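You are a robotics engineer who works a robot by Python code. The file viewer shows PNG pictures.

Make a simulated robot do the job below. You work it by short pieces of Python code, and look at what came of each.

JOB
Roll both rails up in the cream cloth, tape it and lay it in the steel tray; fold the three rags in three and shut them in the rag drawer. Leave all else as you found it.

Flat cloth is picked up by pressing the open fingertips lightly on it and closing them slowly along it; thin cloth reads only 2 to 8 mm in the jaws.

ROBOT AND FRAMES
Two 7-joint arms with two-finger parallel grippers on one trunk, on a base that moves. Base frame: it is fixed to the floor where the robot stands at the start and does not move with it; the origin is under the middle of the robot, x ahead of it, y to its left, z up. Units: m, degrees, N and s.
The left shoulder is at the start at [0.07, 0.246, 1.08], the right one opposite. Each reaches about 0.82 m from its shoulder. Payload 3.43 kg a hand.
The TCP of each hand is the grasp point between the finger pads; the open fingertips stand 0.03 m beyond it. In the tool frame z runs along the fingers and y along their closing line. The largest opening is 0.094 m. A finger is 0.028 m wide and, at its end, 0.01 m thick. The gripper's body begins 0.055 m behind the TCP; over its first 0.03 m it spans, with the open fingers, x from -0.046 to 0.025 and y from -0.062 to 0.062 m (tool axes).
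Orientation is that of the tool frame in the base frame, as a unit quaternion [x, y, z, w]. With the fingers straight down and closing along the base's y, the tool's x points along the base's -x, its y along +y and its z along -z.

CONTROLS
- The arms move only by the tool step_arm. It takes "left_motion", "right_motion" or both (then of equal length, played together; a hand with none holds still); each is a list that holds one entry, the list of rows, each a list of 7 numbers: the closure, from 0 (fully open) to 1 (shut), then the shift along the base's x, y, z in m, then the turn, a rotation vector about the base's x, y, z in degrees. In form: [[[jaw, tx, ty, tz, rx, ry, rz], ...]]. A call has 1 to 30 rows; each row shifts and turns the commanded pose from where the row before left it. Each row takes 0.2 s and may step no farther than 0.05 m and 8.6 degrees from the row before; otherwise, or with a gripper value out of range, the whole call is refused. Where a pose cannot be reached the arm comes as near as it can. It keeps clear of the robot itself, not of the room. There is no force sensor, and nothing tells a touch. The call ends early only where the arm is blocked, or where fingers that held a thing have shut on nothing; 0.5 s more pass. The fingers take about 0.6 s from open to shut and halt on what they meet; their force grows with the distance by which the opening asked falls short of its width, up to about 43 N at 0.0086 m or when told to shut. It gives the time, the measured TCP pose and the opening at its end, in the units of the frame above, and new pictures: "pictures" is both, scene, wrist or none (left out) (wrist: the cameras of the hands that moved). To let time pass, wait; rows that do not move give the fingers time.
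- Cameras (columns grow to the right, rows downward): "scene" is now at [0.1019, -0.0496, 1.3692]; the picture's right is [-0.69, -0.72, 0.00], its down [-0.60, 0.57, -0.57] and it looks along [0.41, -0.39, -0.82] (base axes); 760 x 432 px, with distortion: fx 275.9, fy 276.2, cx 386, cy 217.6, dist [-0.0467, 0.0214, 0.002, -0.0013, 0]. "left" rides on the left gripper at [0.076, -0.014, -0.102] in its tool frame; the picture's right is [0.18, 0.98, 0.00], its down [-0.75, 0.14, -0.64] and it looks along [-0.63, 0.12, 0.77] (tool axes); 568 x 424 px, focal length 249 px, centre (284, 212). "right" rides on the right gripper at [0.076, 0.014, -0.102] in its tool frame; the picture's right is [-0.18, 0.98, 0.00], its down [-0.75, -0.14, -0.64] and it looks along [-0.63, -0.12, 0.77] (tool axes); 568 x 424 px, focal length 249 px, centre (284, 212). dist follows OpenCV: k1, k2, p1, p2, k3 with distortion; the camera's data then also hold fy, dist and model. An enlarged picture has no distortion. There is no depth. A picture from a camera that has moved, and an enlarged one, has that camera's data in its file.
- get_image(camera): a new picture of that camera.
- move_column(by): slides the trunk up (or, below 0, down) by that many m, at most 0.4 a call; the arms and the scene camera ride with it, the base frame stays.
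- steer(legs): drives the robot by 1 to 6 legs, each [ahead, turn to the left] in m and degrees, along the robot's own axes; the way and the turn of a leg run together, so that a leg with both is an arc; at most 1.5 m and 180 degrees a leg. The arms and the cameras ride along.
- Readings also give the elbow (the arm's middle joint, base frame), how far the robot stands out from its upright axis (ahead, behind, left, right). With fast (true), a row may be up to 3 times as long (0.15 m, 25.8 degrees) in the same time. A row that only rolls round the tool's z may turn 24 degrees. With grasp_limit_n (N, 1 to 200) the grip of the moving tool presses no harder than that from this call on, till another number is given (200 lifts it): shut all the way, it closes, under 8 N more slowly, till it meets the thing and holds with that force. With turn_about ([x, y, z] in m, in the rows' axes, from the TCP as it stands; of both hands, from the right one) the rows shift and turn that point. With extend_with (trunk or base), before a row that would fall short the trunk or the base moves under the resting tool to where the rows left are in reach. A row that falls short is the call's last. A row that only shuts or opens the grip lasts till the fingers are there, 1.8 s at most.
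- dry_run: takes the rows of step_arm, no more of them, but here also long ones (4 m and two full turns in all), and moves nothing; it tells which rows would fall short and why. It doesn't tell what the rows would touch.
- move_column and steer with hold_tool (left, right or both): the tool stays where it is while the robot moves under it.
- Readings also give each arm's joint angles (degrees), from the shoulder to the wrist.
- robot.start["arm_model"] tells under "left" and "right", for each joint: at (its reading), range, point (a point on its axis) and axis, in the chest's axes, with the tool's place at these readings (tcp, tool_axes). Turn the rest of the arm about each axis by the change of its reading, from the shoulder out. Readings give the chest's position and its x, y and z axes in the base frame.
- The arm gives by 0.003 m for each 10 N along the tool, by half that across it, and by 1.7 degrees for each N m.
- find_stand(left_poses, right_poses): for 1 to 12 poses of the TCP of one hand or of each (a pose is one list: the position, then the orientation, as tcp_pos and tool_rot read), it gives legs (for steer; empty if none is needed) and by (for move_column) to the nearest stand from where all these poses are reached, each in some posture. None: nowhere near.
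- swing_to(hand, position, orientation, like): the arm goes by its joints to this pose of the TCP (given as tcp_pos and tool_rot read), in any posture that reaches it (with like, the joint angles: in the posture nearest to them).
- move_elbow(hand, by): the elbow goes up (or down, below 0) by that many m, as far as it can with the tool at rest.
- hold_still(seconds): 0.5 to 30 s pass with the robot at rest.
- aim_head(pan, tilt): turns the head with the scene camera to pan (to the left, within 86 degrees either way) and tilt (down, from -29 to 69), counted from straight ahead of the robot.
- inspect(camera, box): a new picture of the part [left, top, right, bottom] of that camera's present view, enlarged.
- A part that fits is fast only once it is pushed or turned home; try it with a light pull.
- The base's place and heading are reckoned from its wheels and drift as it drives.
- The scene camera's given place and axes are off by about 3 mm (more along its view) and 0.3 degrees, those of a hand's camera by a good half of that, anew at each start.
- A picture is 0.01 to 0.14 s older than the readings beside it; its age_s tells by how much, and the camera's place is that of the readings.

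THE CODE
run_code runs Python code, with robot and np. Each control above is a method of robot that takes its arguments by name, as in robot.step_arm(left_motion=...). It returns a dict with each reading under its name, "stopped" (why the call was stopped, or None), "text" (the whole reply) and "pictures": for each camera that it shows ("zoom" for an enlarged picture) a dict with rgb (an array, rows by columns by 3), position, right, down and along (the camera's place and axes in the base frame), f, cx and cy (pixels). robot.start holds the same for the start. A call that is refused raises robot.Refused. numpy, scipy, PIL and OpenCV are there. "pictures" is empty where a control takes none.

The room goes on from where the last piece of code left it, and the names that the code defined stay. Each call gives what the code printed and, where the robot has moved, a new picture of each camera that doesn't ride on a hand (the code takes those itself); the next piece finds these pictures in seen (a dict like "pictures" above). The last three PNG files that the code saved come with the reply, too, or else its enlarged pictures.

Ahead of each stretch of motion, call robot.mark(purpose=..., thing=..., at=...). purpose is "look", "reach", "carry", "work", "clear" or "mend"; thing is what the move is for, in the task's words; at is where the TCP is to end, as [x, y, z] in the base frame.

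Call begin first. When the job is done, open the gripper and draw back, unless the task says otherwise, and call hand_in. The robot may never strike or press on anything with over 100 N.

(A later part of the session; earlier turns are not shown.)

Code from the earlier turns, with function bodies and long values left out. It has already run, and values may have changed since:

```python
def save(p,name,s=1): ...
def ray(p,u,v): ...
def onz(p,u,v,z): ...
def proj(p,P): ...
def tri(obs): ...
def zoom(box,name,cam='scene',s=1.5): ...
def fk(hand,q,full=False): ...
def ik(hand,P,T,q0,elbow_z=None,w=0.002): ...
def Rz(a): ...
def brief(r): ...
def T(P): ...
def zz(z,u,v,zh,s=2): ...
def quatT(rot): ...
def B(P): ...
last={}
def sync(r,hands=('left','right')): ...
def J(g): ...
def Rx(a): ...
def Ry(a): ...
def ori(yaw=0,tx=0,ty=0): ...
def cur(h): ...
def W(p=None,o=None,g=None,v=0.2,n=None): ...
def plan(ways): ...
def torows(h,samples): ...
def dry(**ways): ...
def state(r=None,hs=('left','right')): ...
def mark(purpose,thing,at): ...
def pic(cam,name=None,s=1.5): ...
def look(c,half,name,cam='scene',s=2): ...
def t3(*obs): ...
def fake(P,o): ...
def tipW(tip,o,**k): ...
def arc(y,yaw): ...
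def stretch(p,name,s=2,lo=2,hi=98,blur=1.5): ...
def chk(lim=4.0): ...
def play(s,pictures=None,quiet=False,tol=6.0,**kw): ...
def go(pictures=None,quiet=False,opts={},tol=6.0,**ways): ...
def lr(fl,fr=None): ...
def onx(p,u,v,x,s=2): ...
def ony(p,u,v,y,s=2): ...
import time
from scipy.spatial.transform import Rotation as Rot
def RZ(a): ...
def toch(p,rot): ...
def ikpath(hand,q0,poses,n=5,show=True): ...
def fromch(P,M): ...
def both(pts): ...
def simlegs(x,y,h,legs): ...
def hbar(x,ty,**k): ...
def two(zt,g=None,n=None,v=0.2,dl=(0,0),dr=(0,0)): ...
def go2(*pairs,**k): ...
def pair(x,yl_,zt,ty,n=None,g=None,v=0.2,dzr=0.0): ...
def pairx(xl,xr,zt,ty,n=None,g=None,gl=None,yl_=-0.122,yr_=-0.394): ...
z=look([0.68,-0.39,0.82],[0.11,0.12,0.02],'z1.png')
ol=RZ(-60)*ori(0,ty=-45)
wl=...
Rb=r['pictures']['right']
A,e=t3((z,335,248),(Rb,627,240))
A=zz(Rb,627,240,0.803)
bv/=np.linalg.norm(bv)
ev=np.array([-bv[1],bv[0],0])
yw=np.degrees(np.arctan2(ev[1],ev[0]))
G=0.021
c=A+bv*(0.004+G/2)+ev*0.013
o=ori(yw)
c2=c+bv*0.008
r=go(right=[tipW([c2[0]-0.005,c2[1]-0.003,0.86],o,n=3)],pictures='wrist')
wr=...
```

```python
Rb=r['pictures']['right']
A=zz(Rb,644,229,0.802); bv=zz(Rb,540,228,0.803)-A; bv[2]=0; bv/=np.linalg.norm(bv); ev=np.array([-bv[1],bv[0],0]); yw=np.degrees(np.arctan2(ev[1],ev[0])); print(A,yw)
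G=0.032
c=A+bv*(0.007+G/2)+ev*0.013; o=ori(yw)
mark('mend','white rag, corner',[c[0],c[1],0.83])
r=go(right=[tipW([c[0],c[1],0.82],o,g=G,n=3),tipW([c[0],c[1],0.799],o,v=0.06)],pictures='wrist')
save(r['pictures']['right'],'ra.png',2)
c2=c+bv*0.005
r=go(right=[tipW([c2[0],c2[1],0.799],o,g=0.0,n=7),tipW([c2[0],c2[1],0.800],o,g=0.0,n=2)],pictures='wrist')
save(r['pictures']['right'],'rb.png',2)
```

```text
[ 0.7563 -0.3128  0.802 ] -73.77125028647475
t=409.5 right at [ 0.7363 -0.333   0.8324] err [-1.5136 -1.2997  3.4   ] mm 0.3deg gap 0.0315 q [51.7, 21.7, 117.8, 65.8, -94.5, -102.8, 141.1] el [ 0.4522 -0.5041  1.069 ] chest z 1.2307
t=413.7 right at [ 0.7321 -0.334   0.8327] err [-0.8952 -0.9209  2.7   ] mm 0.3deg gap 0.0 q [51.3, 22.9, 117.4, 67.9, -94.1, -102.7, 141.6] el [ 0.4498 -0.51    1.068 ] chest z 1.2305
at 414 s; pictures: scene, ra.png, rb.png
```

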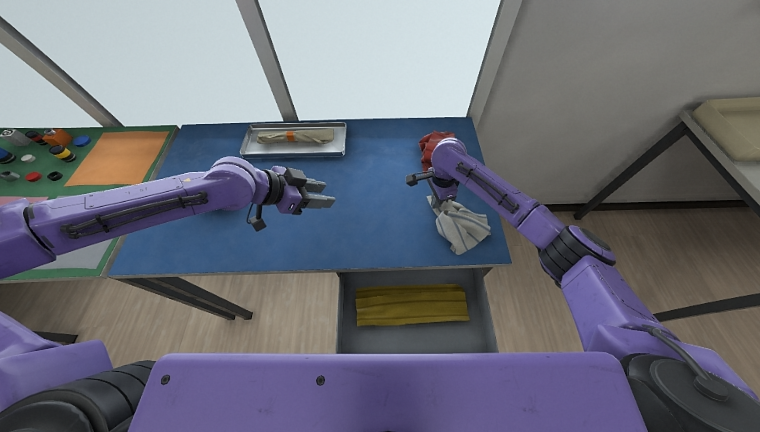

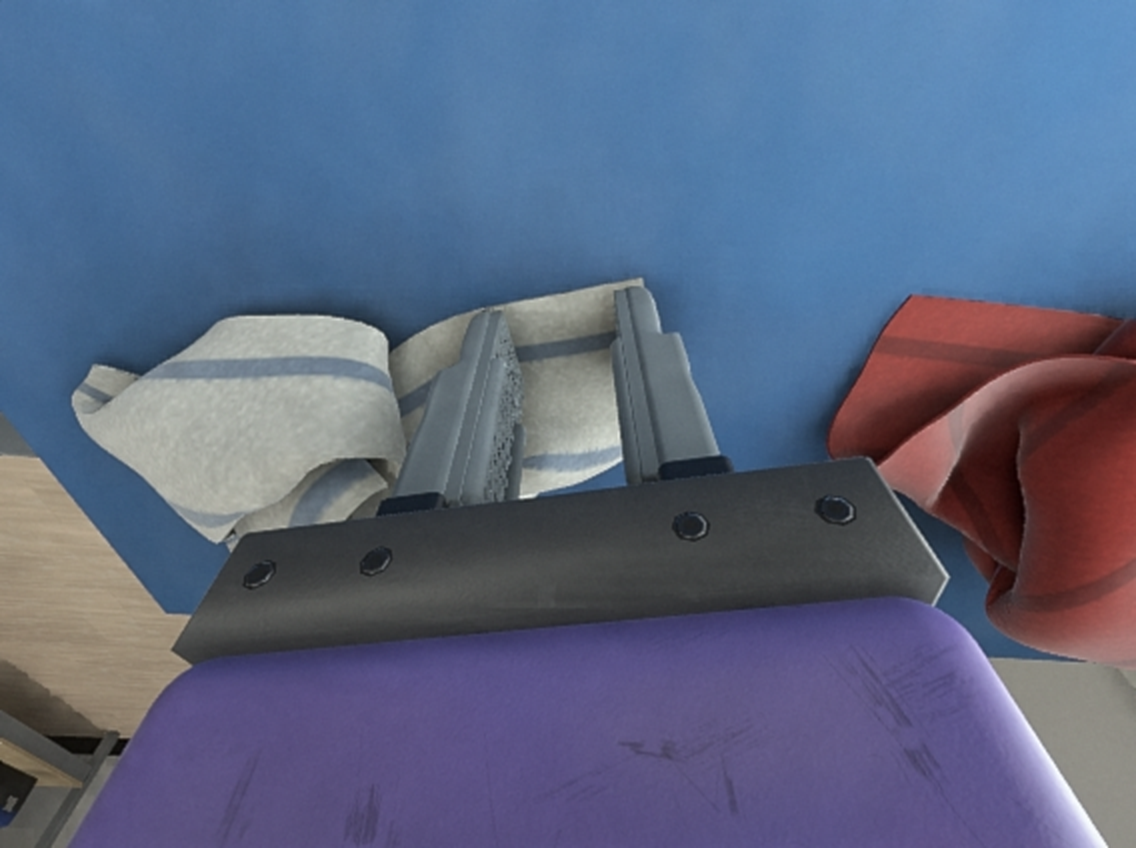

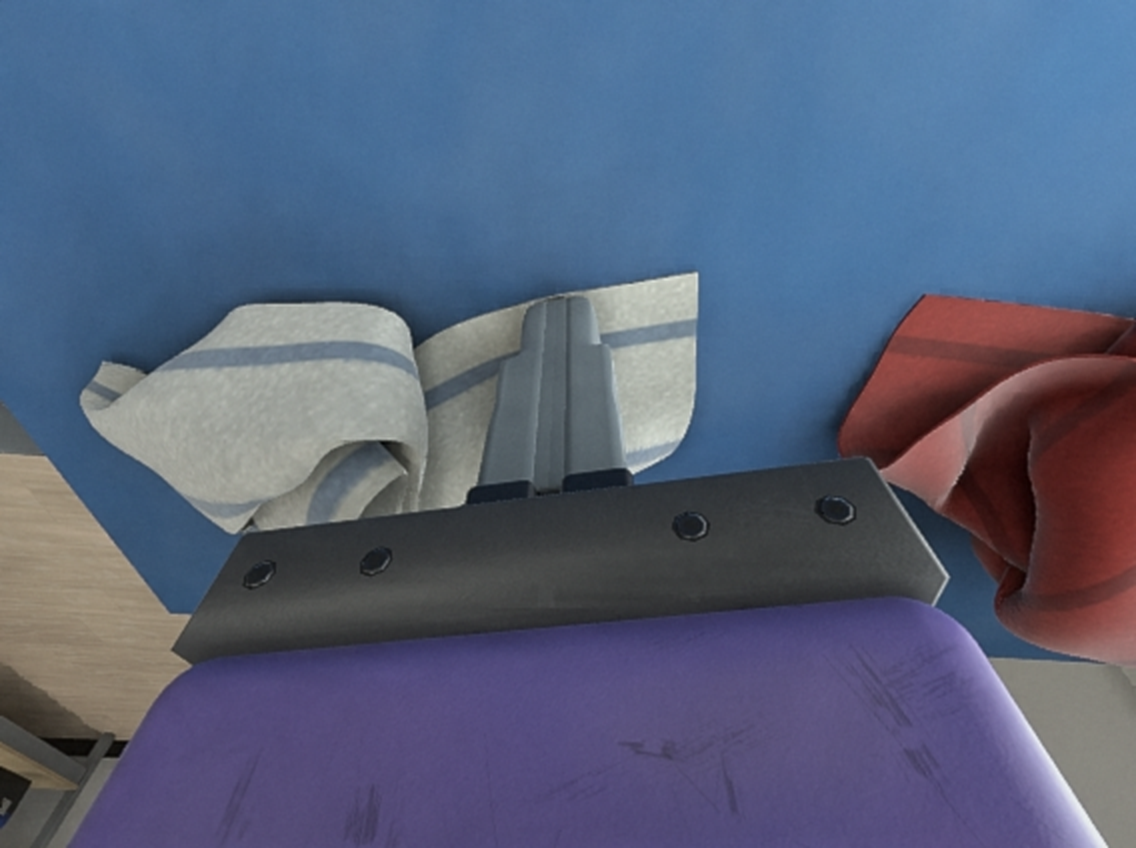

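```python
mark('mend','white rag, raised hem',[0.755,-0.36,0.87])
o=ori(14)
r=go(right=[tipW([0.737,-0.336,0.825],ori(-65),g=0.02,n=2),tipW([0.752,-0.36,0.865],o,g=0.05,n=10)],pictures='wrist')
Rb=r['pictures']['right'];save(Rb,'rb.png',2)
z=look([0.72,-0.37,0.82],[0.07,0.09,0.02],'z1.png')
```

```text
t=416.7 right at [ 0.7511 -0.3606  0.896 ] err [-0.9019 -0.6473  1.    ] mm 0.4deg gap 0.05 q [55.9, 25.7, 121.2, 70.3, -86.7, -112.7, 56.6] el [ 0.4581 -0.5242  1.09  ] chest z 1.2298
at 417 s; pictures: scene, rb.png, z1.png
```

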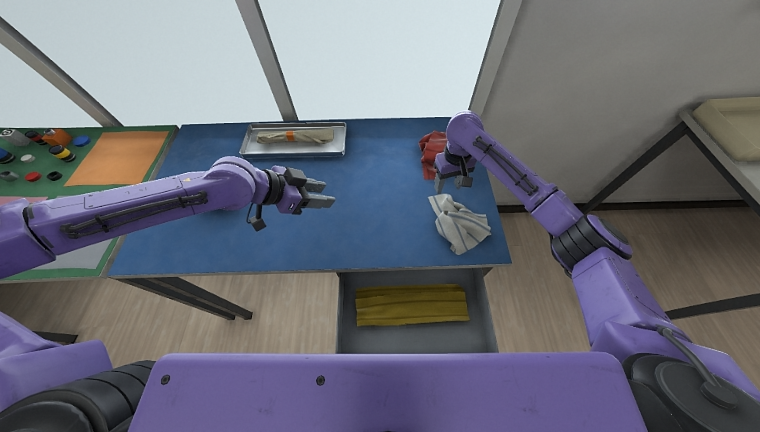

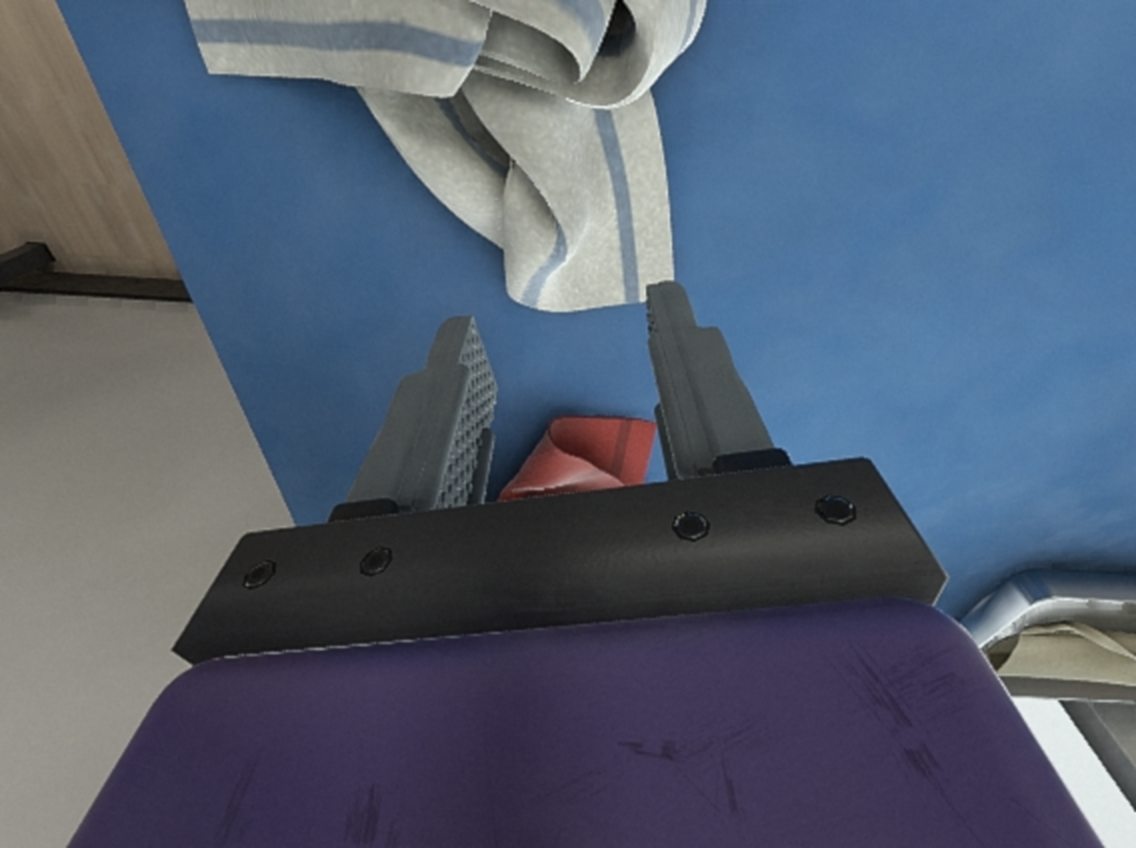

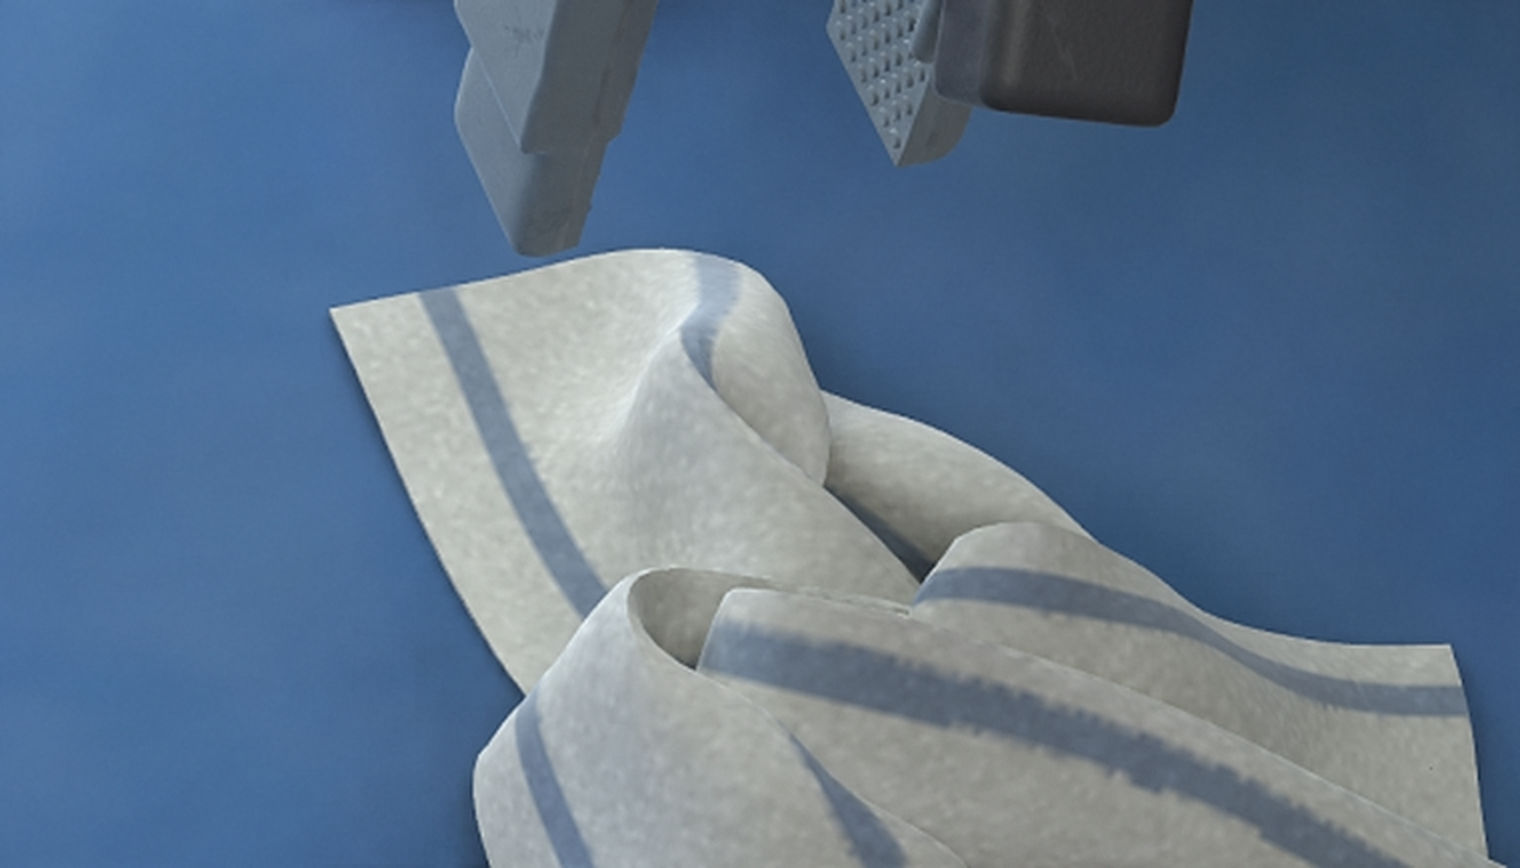

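```python
print(t3((z,715,253),(Rb,528,305)),t3((z,440,291),(Rb,631,303)),t3((z,695,340),(Rb,563,245)),zz(Rb,503,260,0.81),zz(Rb,506,290,0.81))
c=np.array([0.758,-0.366]); o=ori(10)
r=go(right=[tipW([*c,0.83],o,g=0.056,n=2),tipW([*c,0.804],o,n=3)],pictures='wrist')
save(r['pictures']['right'],'ra.png',2)
mark('work','white rag, raised hem',[*c,0.834])
r=go(right=[tipW([*(c+[0,0.001]),0.804],o,g=0.0,n=5),tipW([*(c+[0,0.001]),0.806],o,g=0.0,n=2)],pictures='wrist')
save(r['pictures']['right'],'rb.png',2)
```

```text
(array([ 0.7693, -0.3771,  0.8078]), [0.0017, 0.0017]) (array([ 0.7683, -0.3333,  0.8013]), [0.0021, 0.0021]) (array([ 0.734 , -0.3638,  0.8347]), [0.0012, 0.0012]) [ 0.7513 -0.3858  0.81  ] [ 0.7636 -0.3849  0.81  ]
t=418.1 right at [ 0.7573 -0.3669  0.8347] err [-0.7041 -0.8536  0.7   ] mm 0.4deg gap 0.0561 q [53.2, 21.9, 119.7, 60.0, -94.4, -101.8, 50.9] el [ 0.4569 -0.5058  1.076 ] chest z 1.2309
t=421.6 right at [ 0.7574 -0.3654  0.8372] err [-0.6185 -0.3695  1.2   ] mm 0.5deg gap 0.0059 q [53.6, 22.0, 119.4, 60.3, -93.9, -102.1, 51.3] el [ 0.4578 -0.5056  1.077 ] chest z 1.2309
at 422 s; pictures: scene, ra.png, rb.png
```

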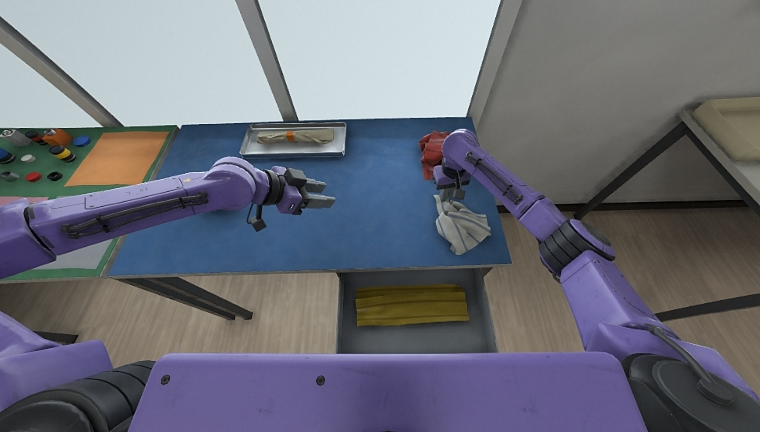

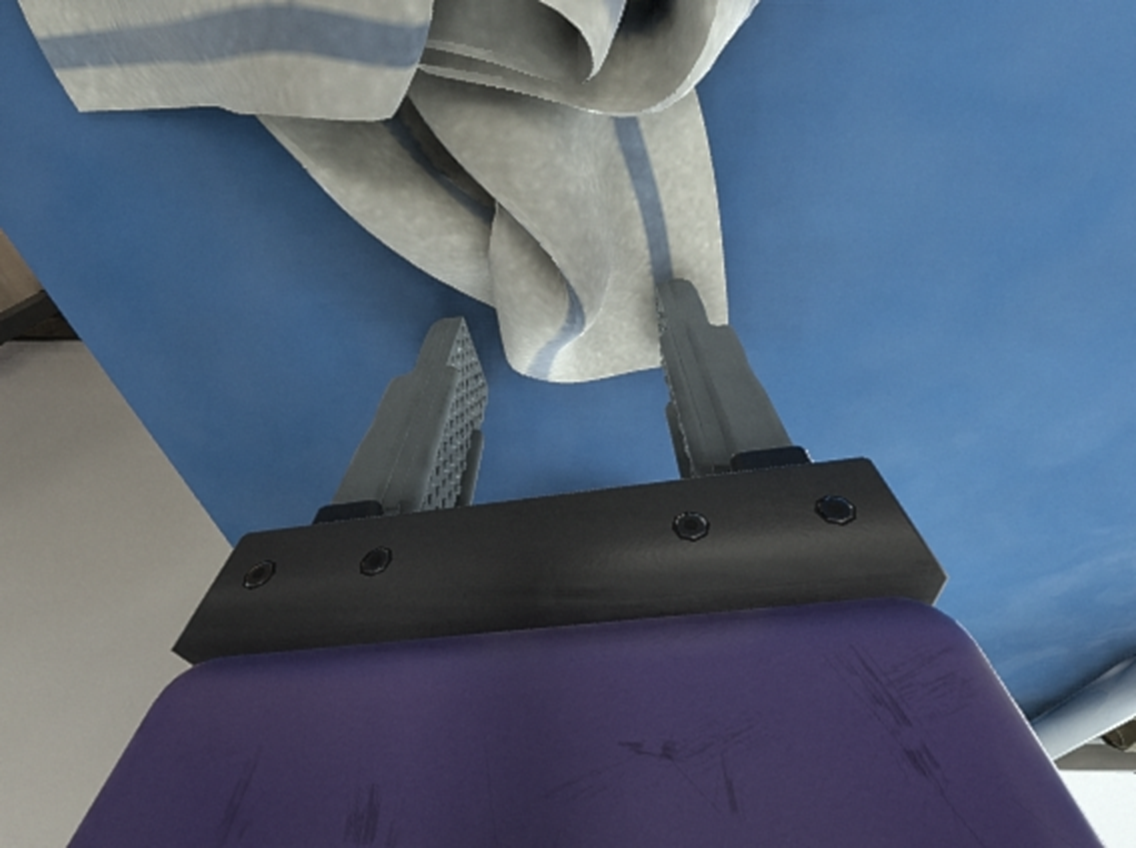

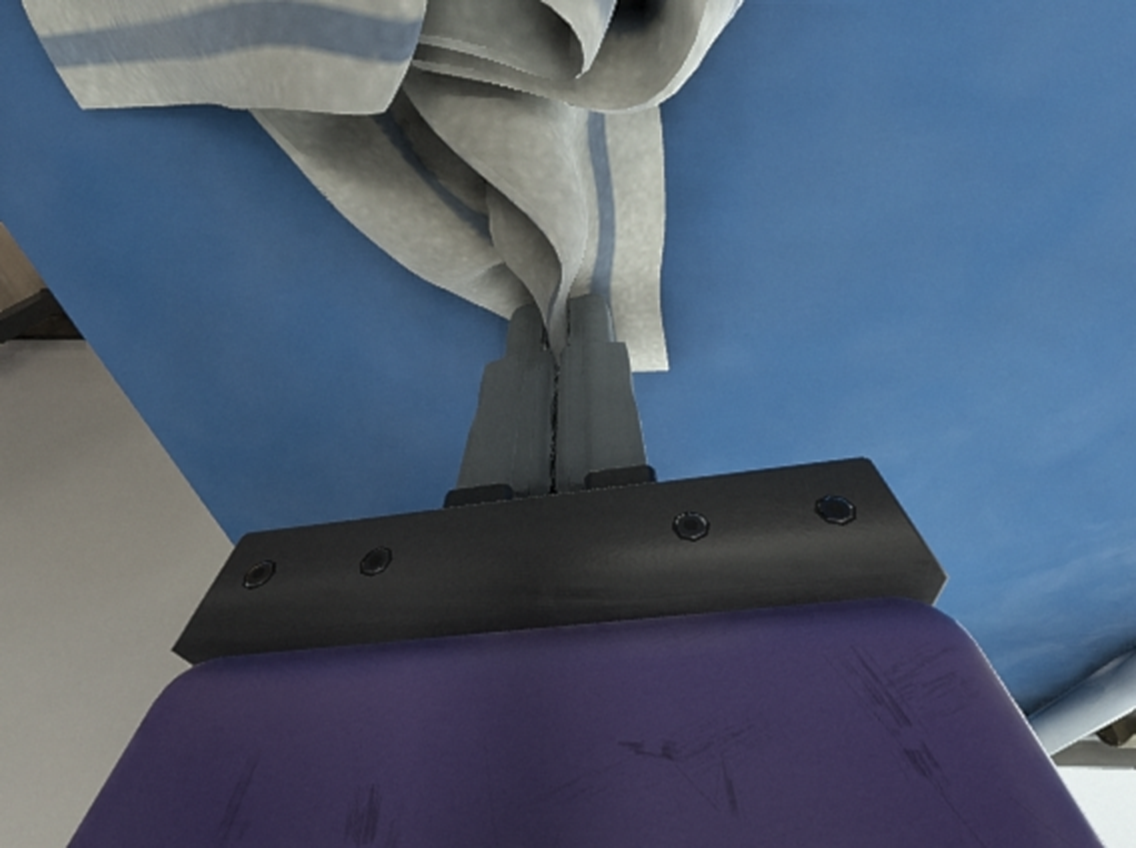

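```python
mark('carry','white rag',[0.73,-0.26,1.21])
wr=[tipW([0.745,-0.365,0.88],o,n=3),tipW([0.725,-0.34,1.05],ori(20,ty=-5),n=5),tipW([0.735,-0.26,1.18],ori(35,ty=-12),n=5)]
print(dry(right=wr))
r=go(right=wr)
time.sleep(3)
z=look([0.73,-0.25,1.0],[0.08,0.15,0.22],'z1.png')
Lb=pic('left','lb.png',s=2);Rb=pic('right','rb.png',s=2)
```

```text
dry 13 rows: every row is in reach
None
t=424.8 right at [ 0.7277 -0.2604  1.2111] err [-1.0377 -0.3718  1.7556] mm 0.2deg gap 0.0029 q [93.2, 21.4, 113.3, 81.1, -48.6, -138.5, 72.3] el [ 0.5041 -0.5035  1.258 ] chest z 1.2304
at 428 s; pictures: scene, z1.png, lb.png, rb.png
```

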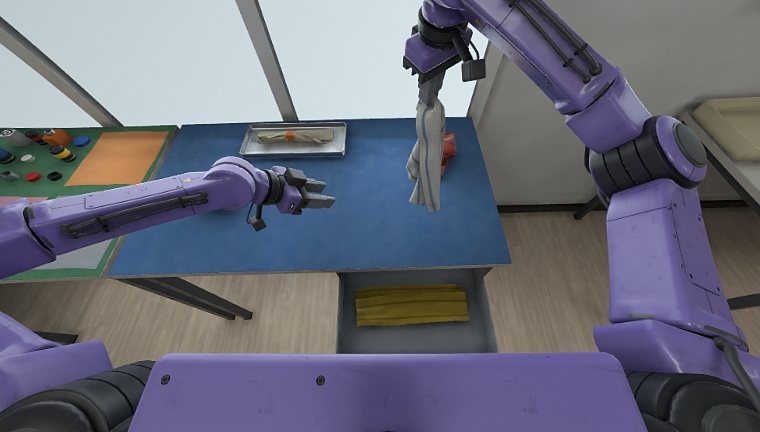

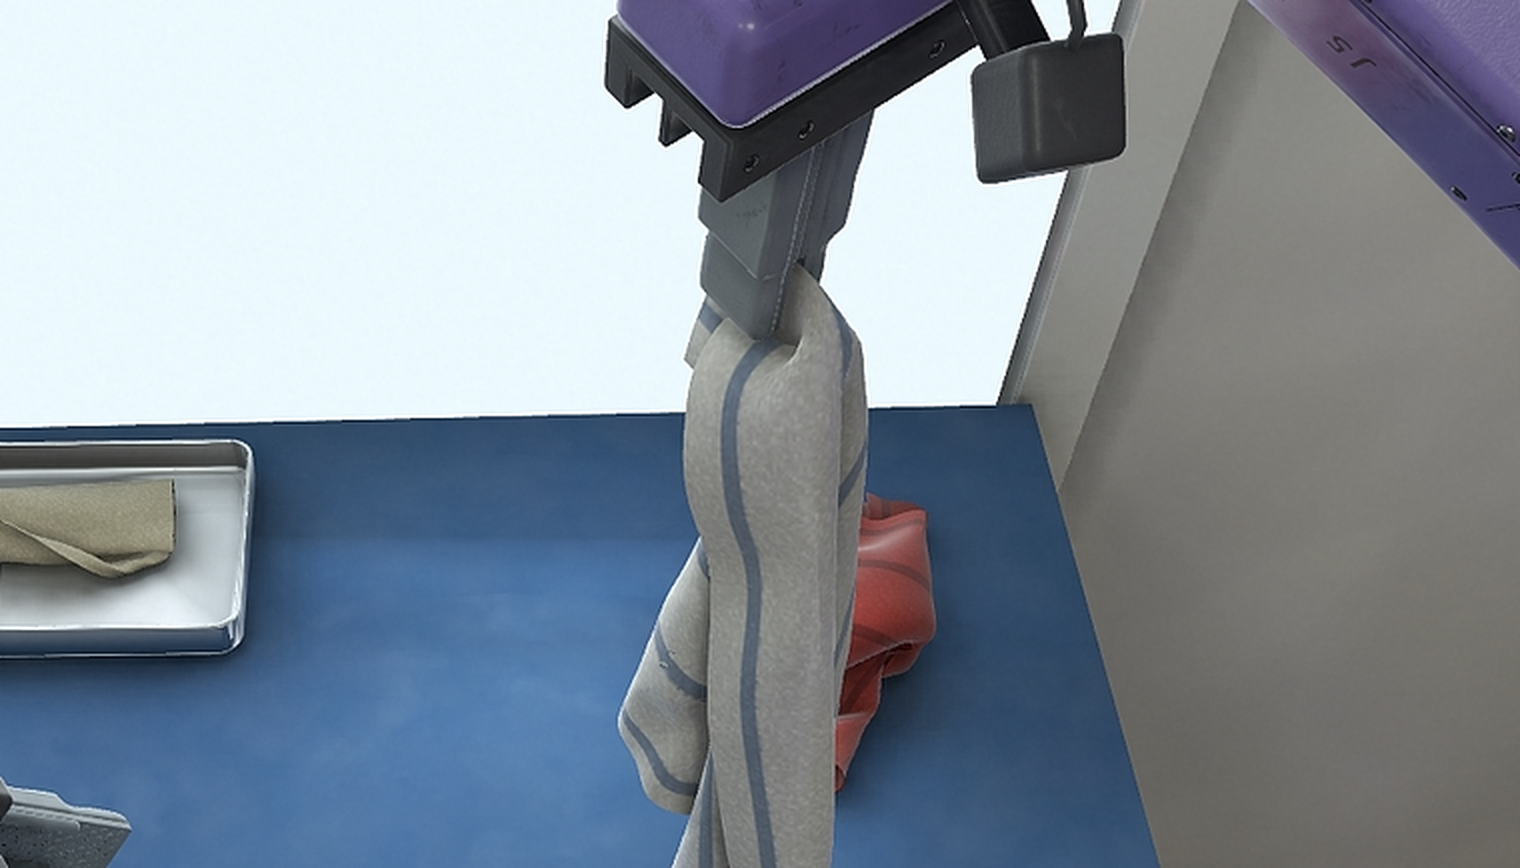

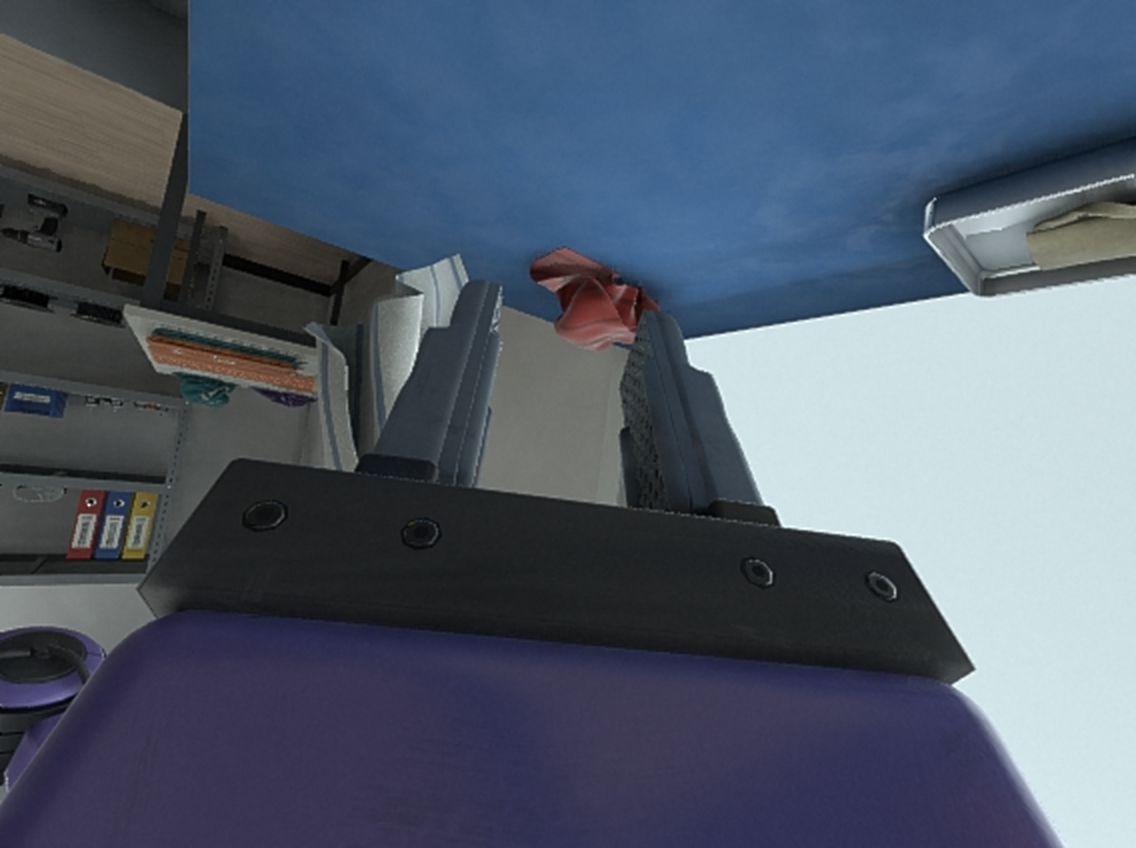

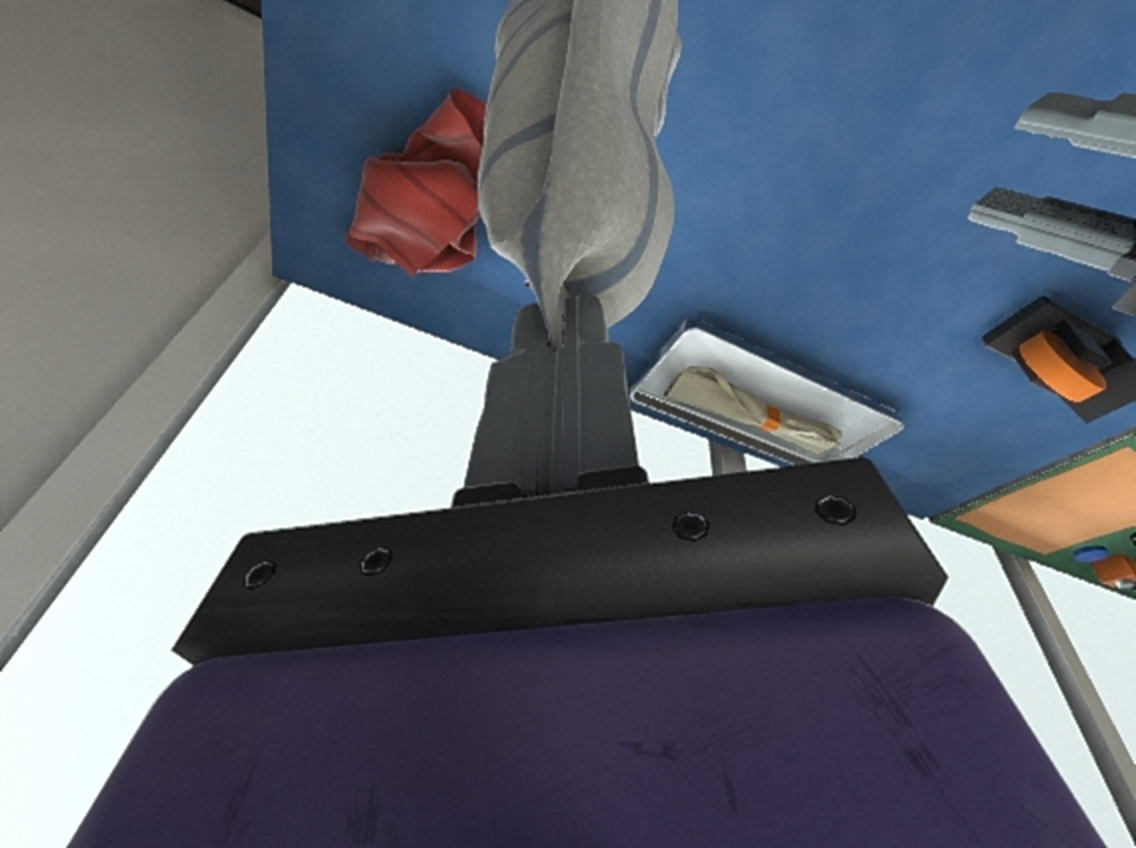

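```python
z=look([0.71,-0.25,0.91],[0.06,0.09,0.09],'z1.png')
zl=robot.inspect(camera='left',box=[135,115,265,235])['pictures']['zoom']; save(zl,'zl.png',2)
```

```text
at 428 s; pictures: z1.png, zl.png
```

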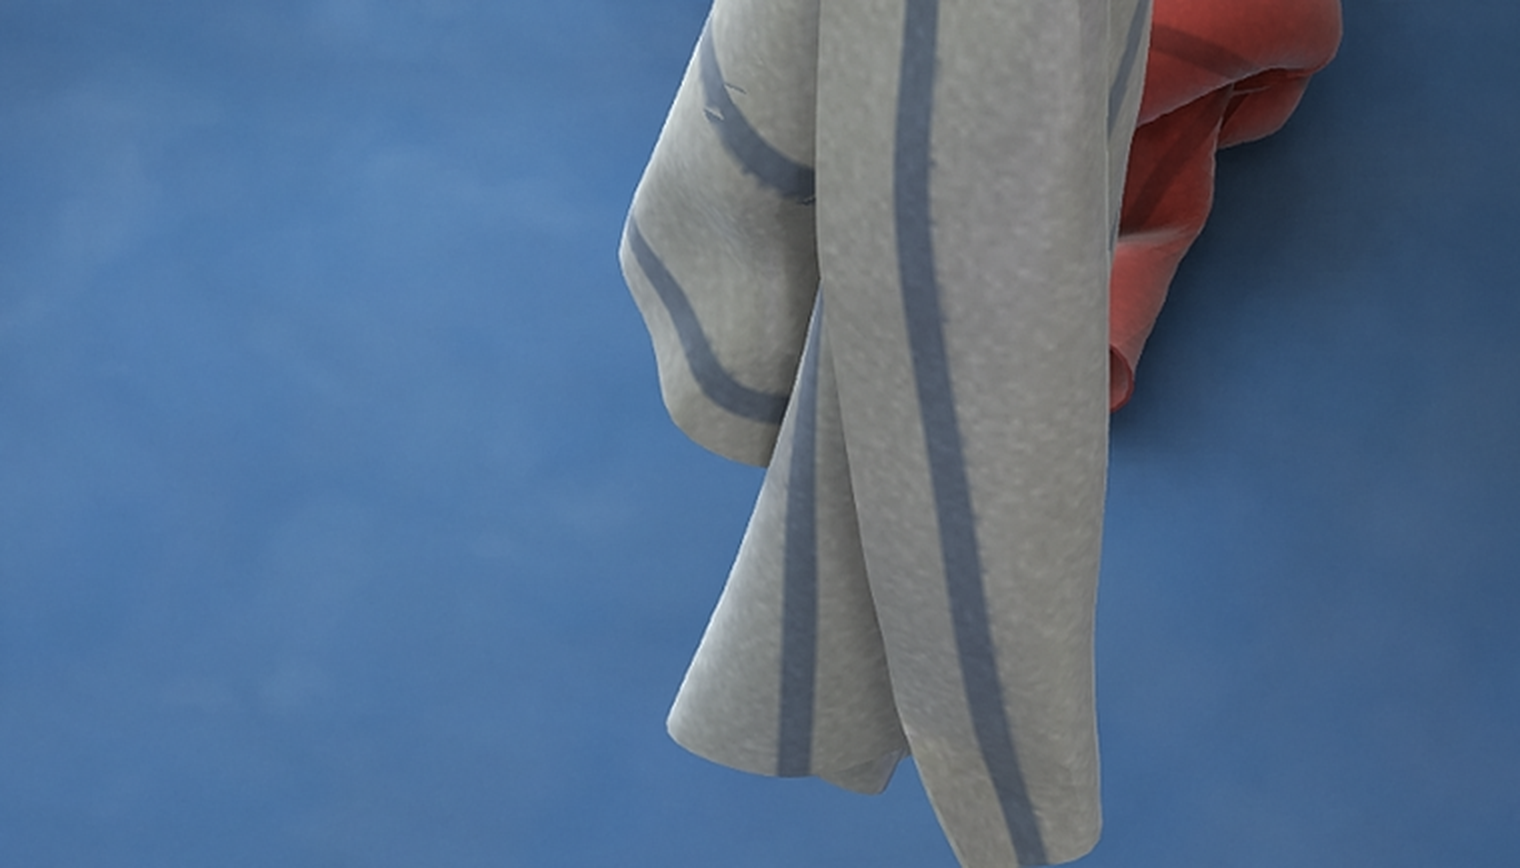

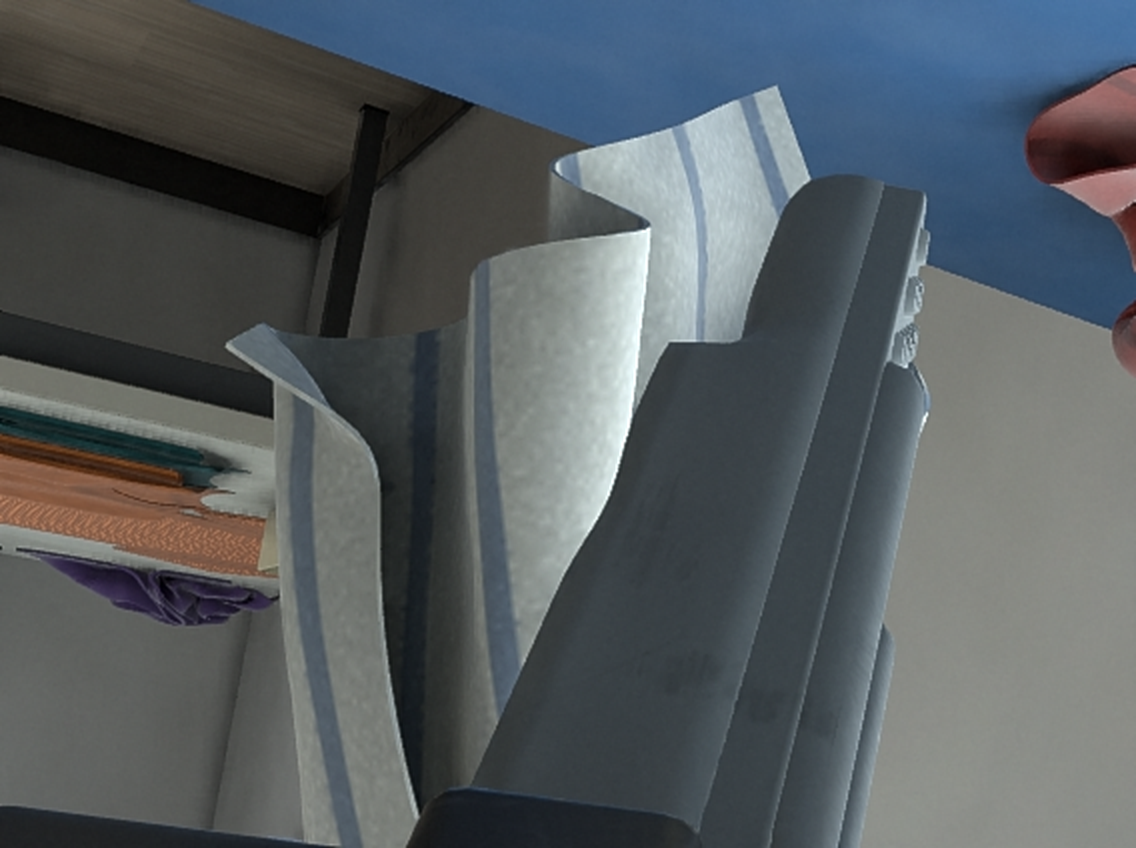

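```python
z=look([0.675,-0.26,0.95],[0.03,0.05,0.05],'z1.png')
print([np.round(zz(zl,226,345,h),3) for h in (0.92,0.93,0.94,0.95,0.96)])
```

```text
[array([ 0.641, -0.434,  0.92 ]), array([ 0.635, -0.383,  0.93 ]), array([ 0.628, -0.331,  0.94 ]), array([ 0.621, -0.279,  0.95 ]), array([ 0.614, -0.228,  0.96 ])]
at 428 s; pictures: z1.png
```

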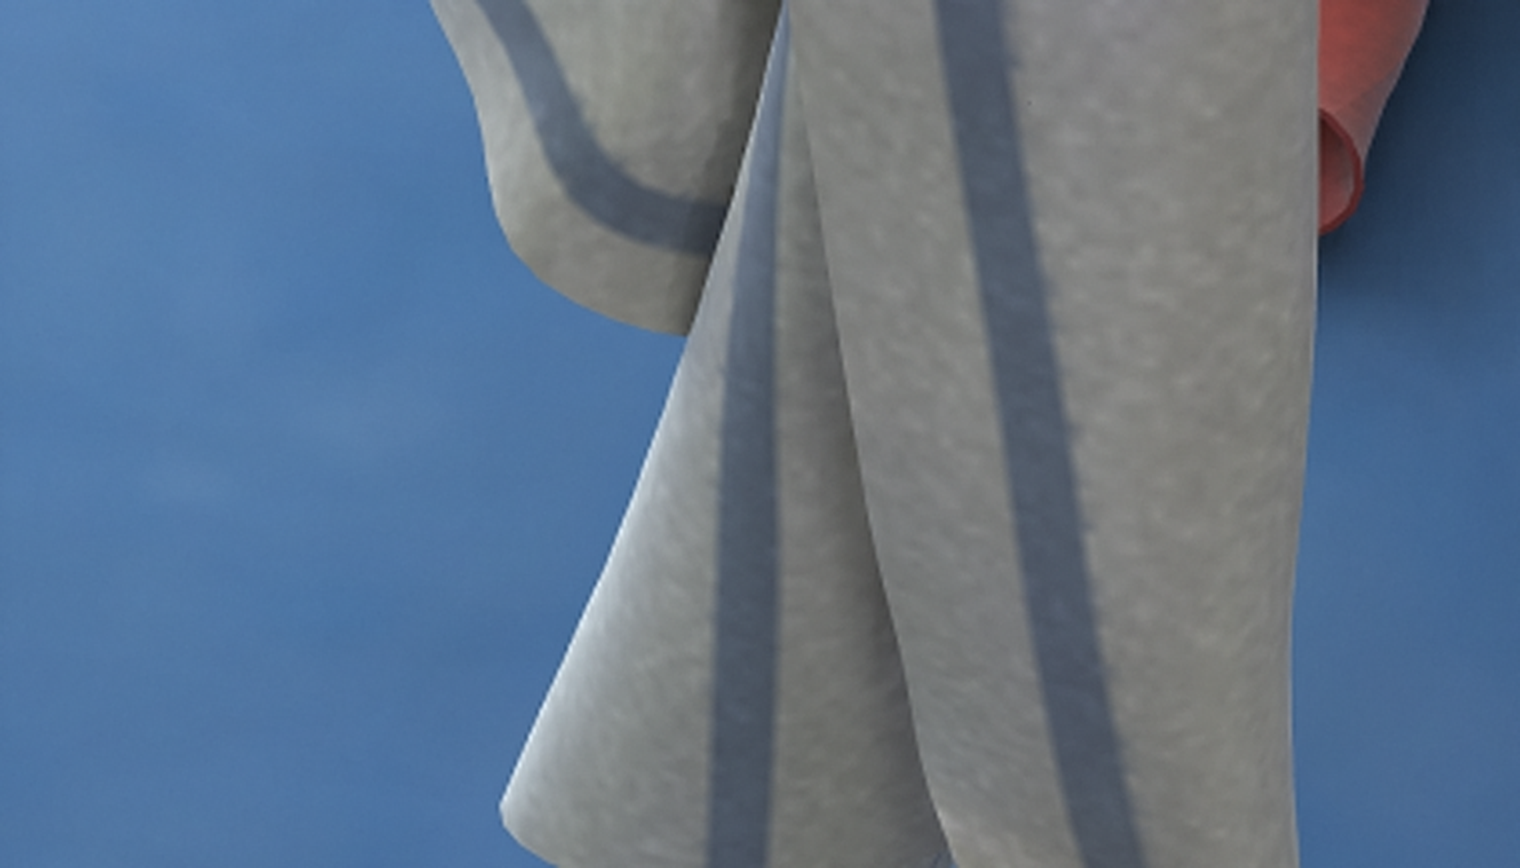

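```python
z=look([0.63,-0.26,0.955],[0.03,0.06,0.05],'z1.png')
```

```text
at 428 s; pictures: z1.png
```

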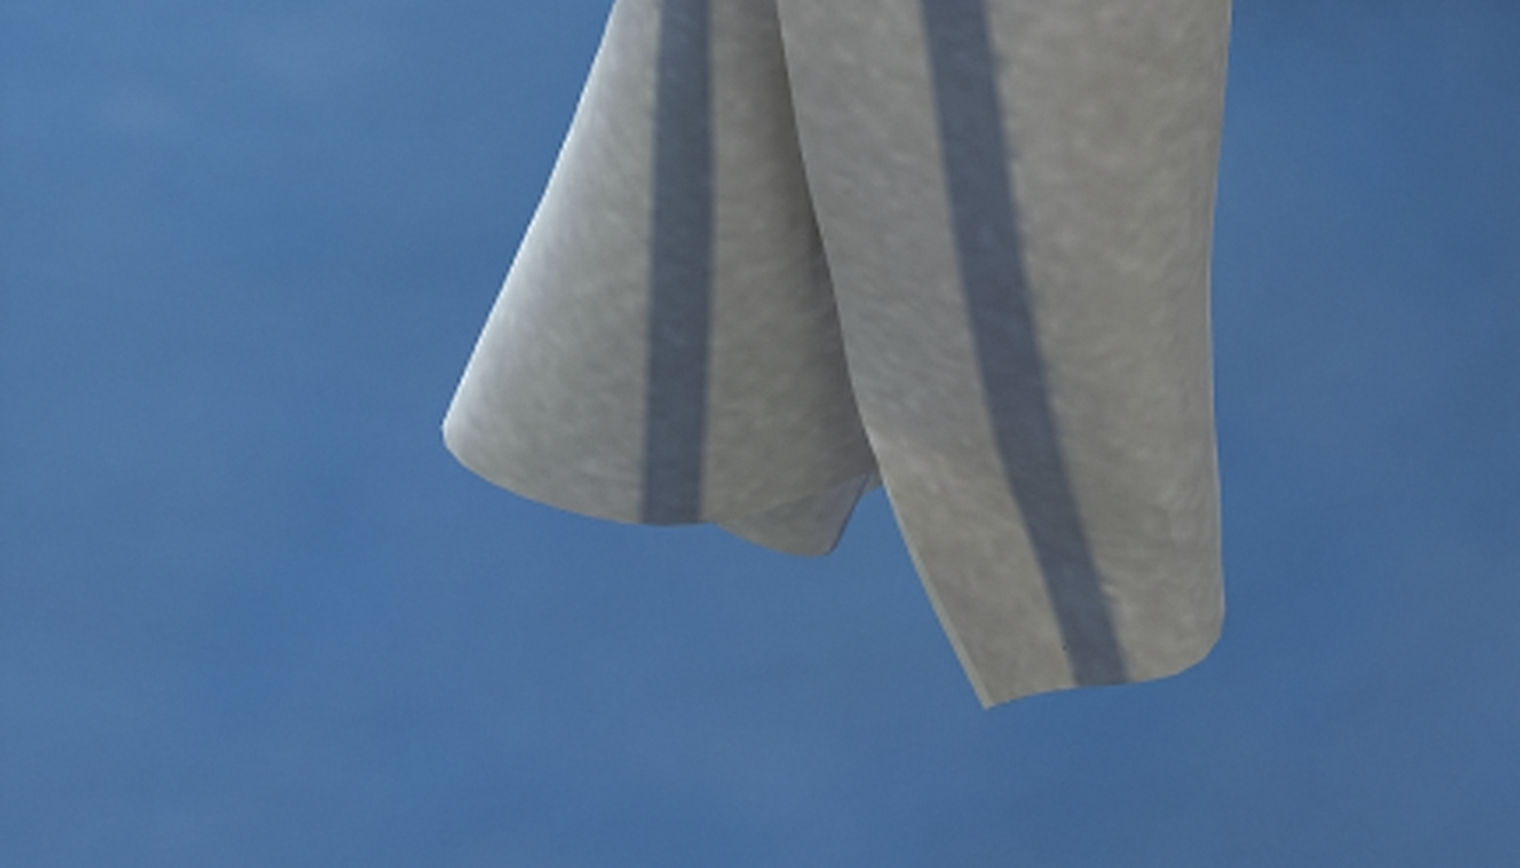

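```python
Bc,e=t3((z,986,708),(zl,226,345));print(Bc,e)
Hm,e=t3((z,1190,668),(zl,261,324));print(Hm,e,Hm-Bc)
K,e=t3((z,868,435),(zl,372,462));print(K,e,K-Bc)
def frame(d,up):
    d=np.array(d,float);d/=np.linalg.norm(d); up=np.array(up,float); up-=up@d*d; up/=np.linalg.norm(up)
    x=-up; y=np.cross(d,x); return Rot.from_matrix(np.c_[x,y,d])
d=np.array([0.25,-0.95,-0.15]); ogl=frame(d,[0.45,0.1,0.88]); d=ogl.apply([0,0,1]); up=-ogl.apply([1,0,0])
tip=Bc+0.02*d+0.012*up
q=ikpath('left',last['left_joint angles'],[([0.66,-0.04,0.98],ol),(tip-0.07*d,ogl),(tip,ogl)],n=3)
print(dry(left=[tipW(tip-0.07*d,ogl,g=0.036),tipW(tip,ogl)]))
```

```text
[ 0.6215 -0.2871  0.9484] [0.0003, 0.0003]
[ 0.6305 -0.3092  0.9385] [0.0004, 0.0004] [ 0.009  -0.0221 -0.0098]
[ 0.6454 -0.2761  0.9643] [0.003, 0.003] [0.0239 0.011  0.0159]
[ 0.645 -0.106  0.975] [ 94.  64.  62. 121. -74. -16. -12.] 0.0 [ 0.22  0.49 -0.  ]
[ 0.63  -0.173  0.971] [ 66.  58.  84. 118. -61. -10. -29.] 0.0 [ 0.23  0.48 -0.07]
[ 0.615 -0.239  0.966] [ 37.  45. 109. 111. -50. -14. -48.] 0.0 [ 0.21  0.43 -0.18]
[ 0.621 -0.262  0.963] [ 40.  41. 106. 107. -52. -12. -47.] 0.0 [ 0.23  0.41 -0.18]
[ 0.627 -0.284  0.959] [ 42.  36. 104. 104. -53. -10. -46.] 0.0 [ 0.24  0.39 -0.18]
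[ 0.632 -0.306  0.956] [ 44.  32. 102. 100. -53.  -8. -46.] 0.0 [ 0.26  0.38 -0.18]
dry 8 rows: every row is in reach
None
at 428 s; pictures: scene
```

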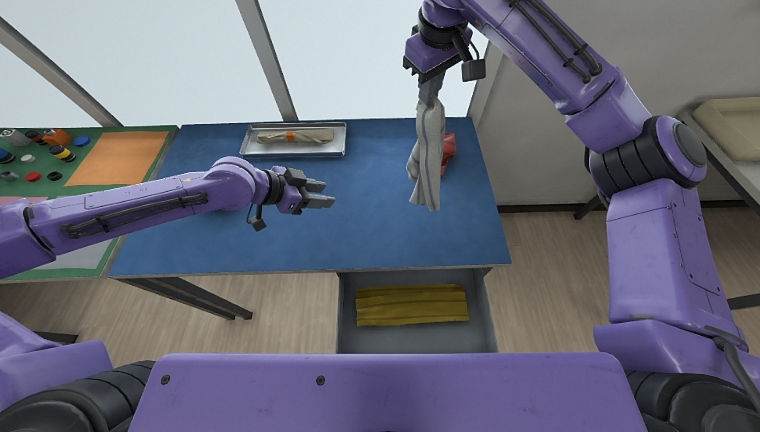

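```python
ogl=frame([0.33,-0.88,-0.33],[0.66,0.15,0.66]); d=ogl.apply([0,0,1]); up=-ogl.apply([1,0,0]); print(d,up)
tip=Bc+0.02*d+0.012*up
wl=[tipW(tip-0.06*d,ogl,g=0.036,n=7),tipW(tip,ogl,v=0.08)]
q=ikpath('left',last['left_joint angles'],[([0.66,-0.04,0.98],ol),(tip-0.06*d,ogl),(tip,ogl)],n=2)
print(dry(left=wl))
mark('reach','white rag, corner',tip-0.03*d)
r=go(left=wl,pictures='wrist')
save(r['pictures']['left'],'lb.png',2)
z=look([0.64,-0.27,0.96],[0.04,0.08,0.06],'z1.png')
```

```text
[ 0.3313 -0.8835 -0.3313] [0.752  0.0352 0.6582]
[ 0.639 -0.146  0.975] [ 89.  58.  67. 122. -99. -15.  28.] 0.0 [ 0.25  0.48 -0.02]
[ 0.617 -0.251  0.97 ] [  47.   44.  102.  117. -130.  -19.   60.] 0.0 [ 0.24  0.43 -0.15]
[ 0.627 -0.278  0.96 ] [  46.   38.  102.  111. -131.  -20.   60.] 0.0 [ 0.25  0.4  -0.17]
[ 0.637 -0.304  0.95 ] [  46.   32.  102.  106. -132.  -20.   60.] 0.0 [ 0.26  0.37 -0.18]
dry 11 rows: every row is in reach
None
t=431.0 left at [ 0.6271 -0.2789  0.9595] err [-0.1929 -0.9789 -0.0779] mm 0.1deg gap 0.0365 q [50.6, 32.4, 97.5, 105.5, -138.2, -17.6, 68.1] el [0.4513 0.2022 1.068 ] chest z 1.2303
at 431 s; pictures: scene, lb.png, z1.png
```

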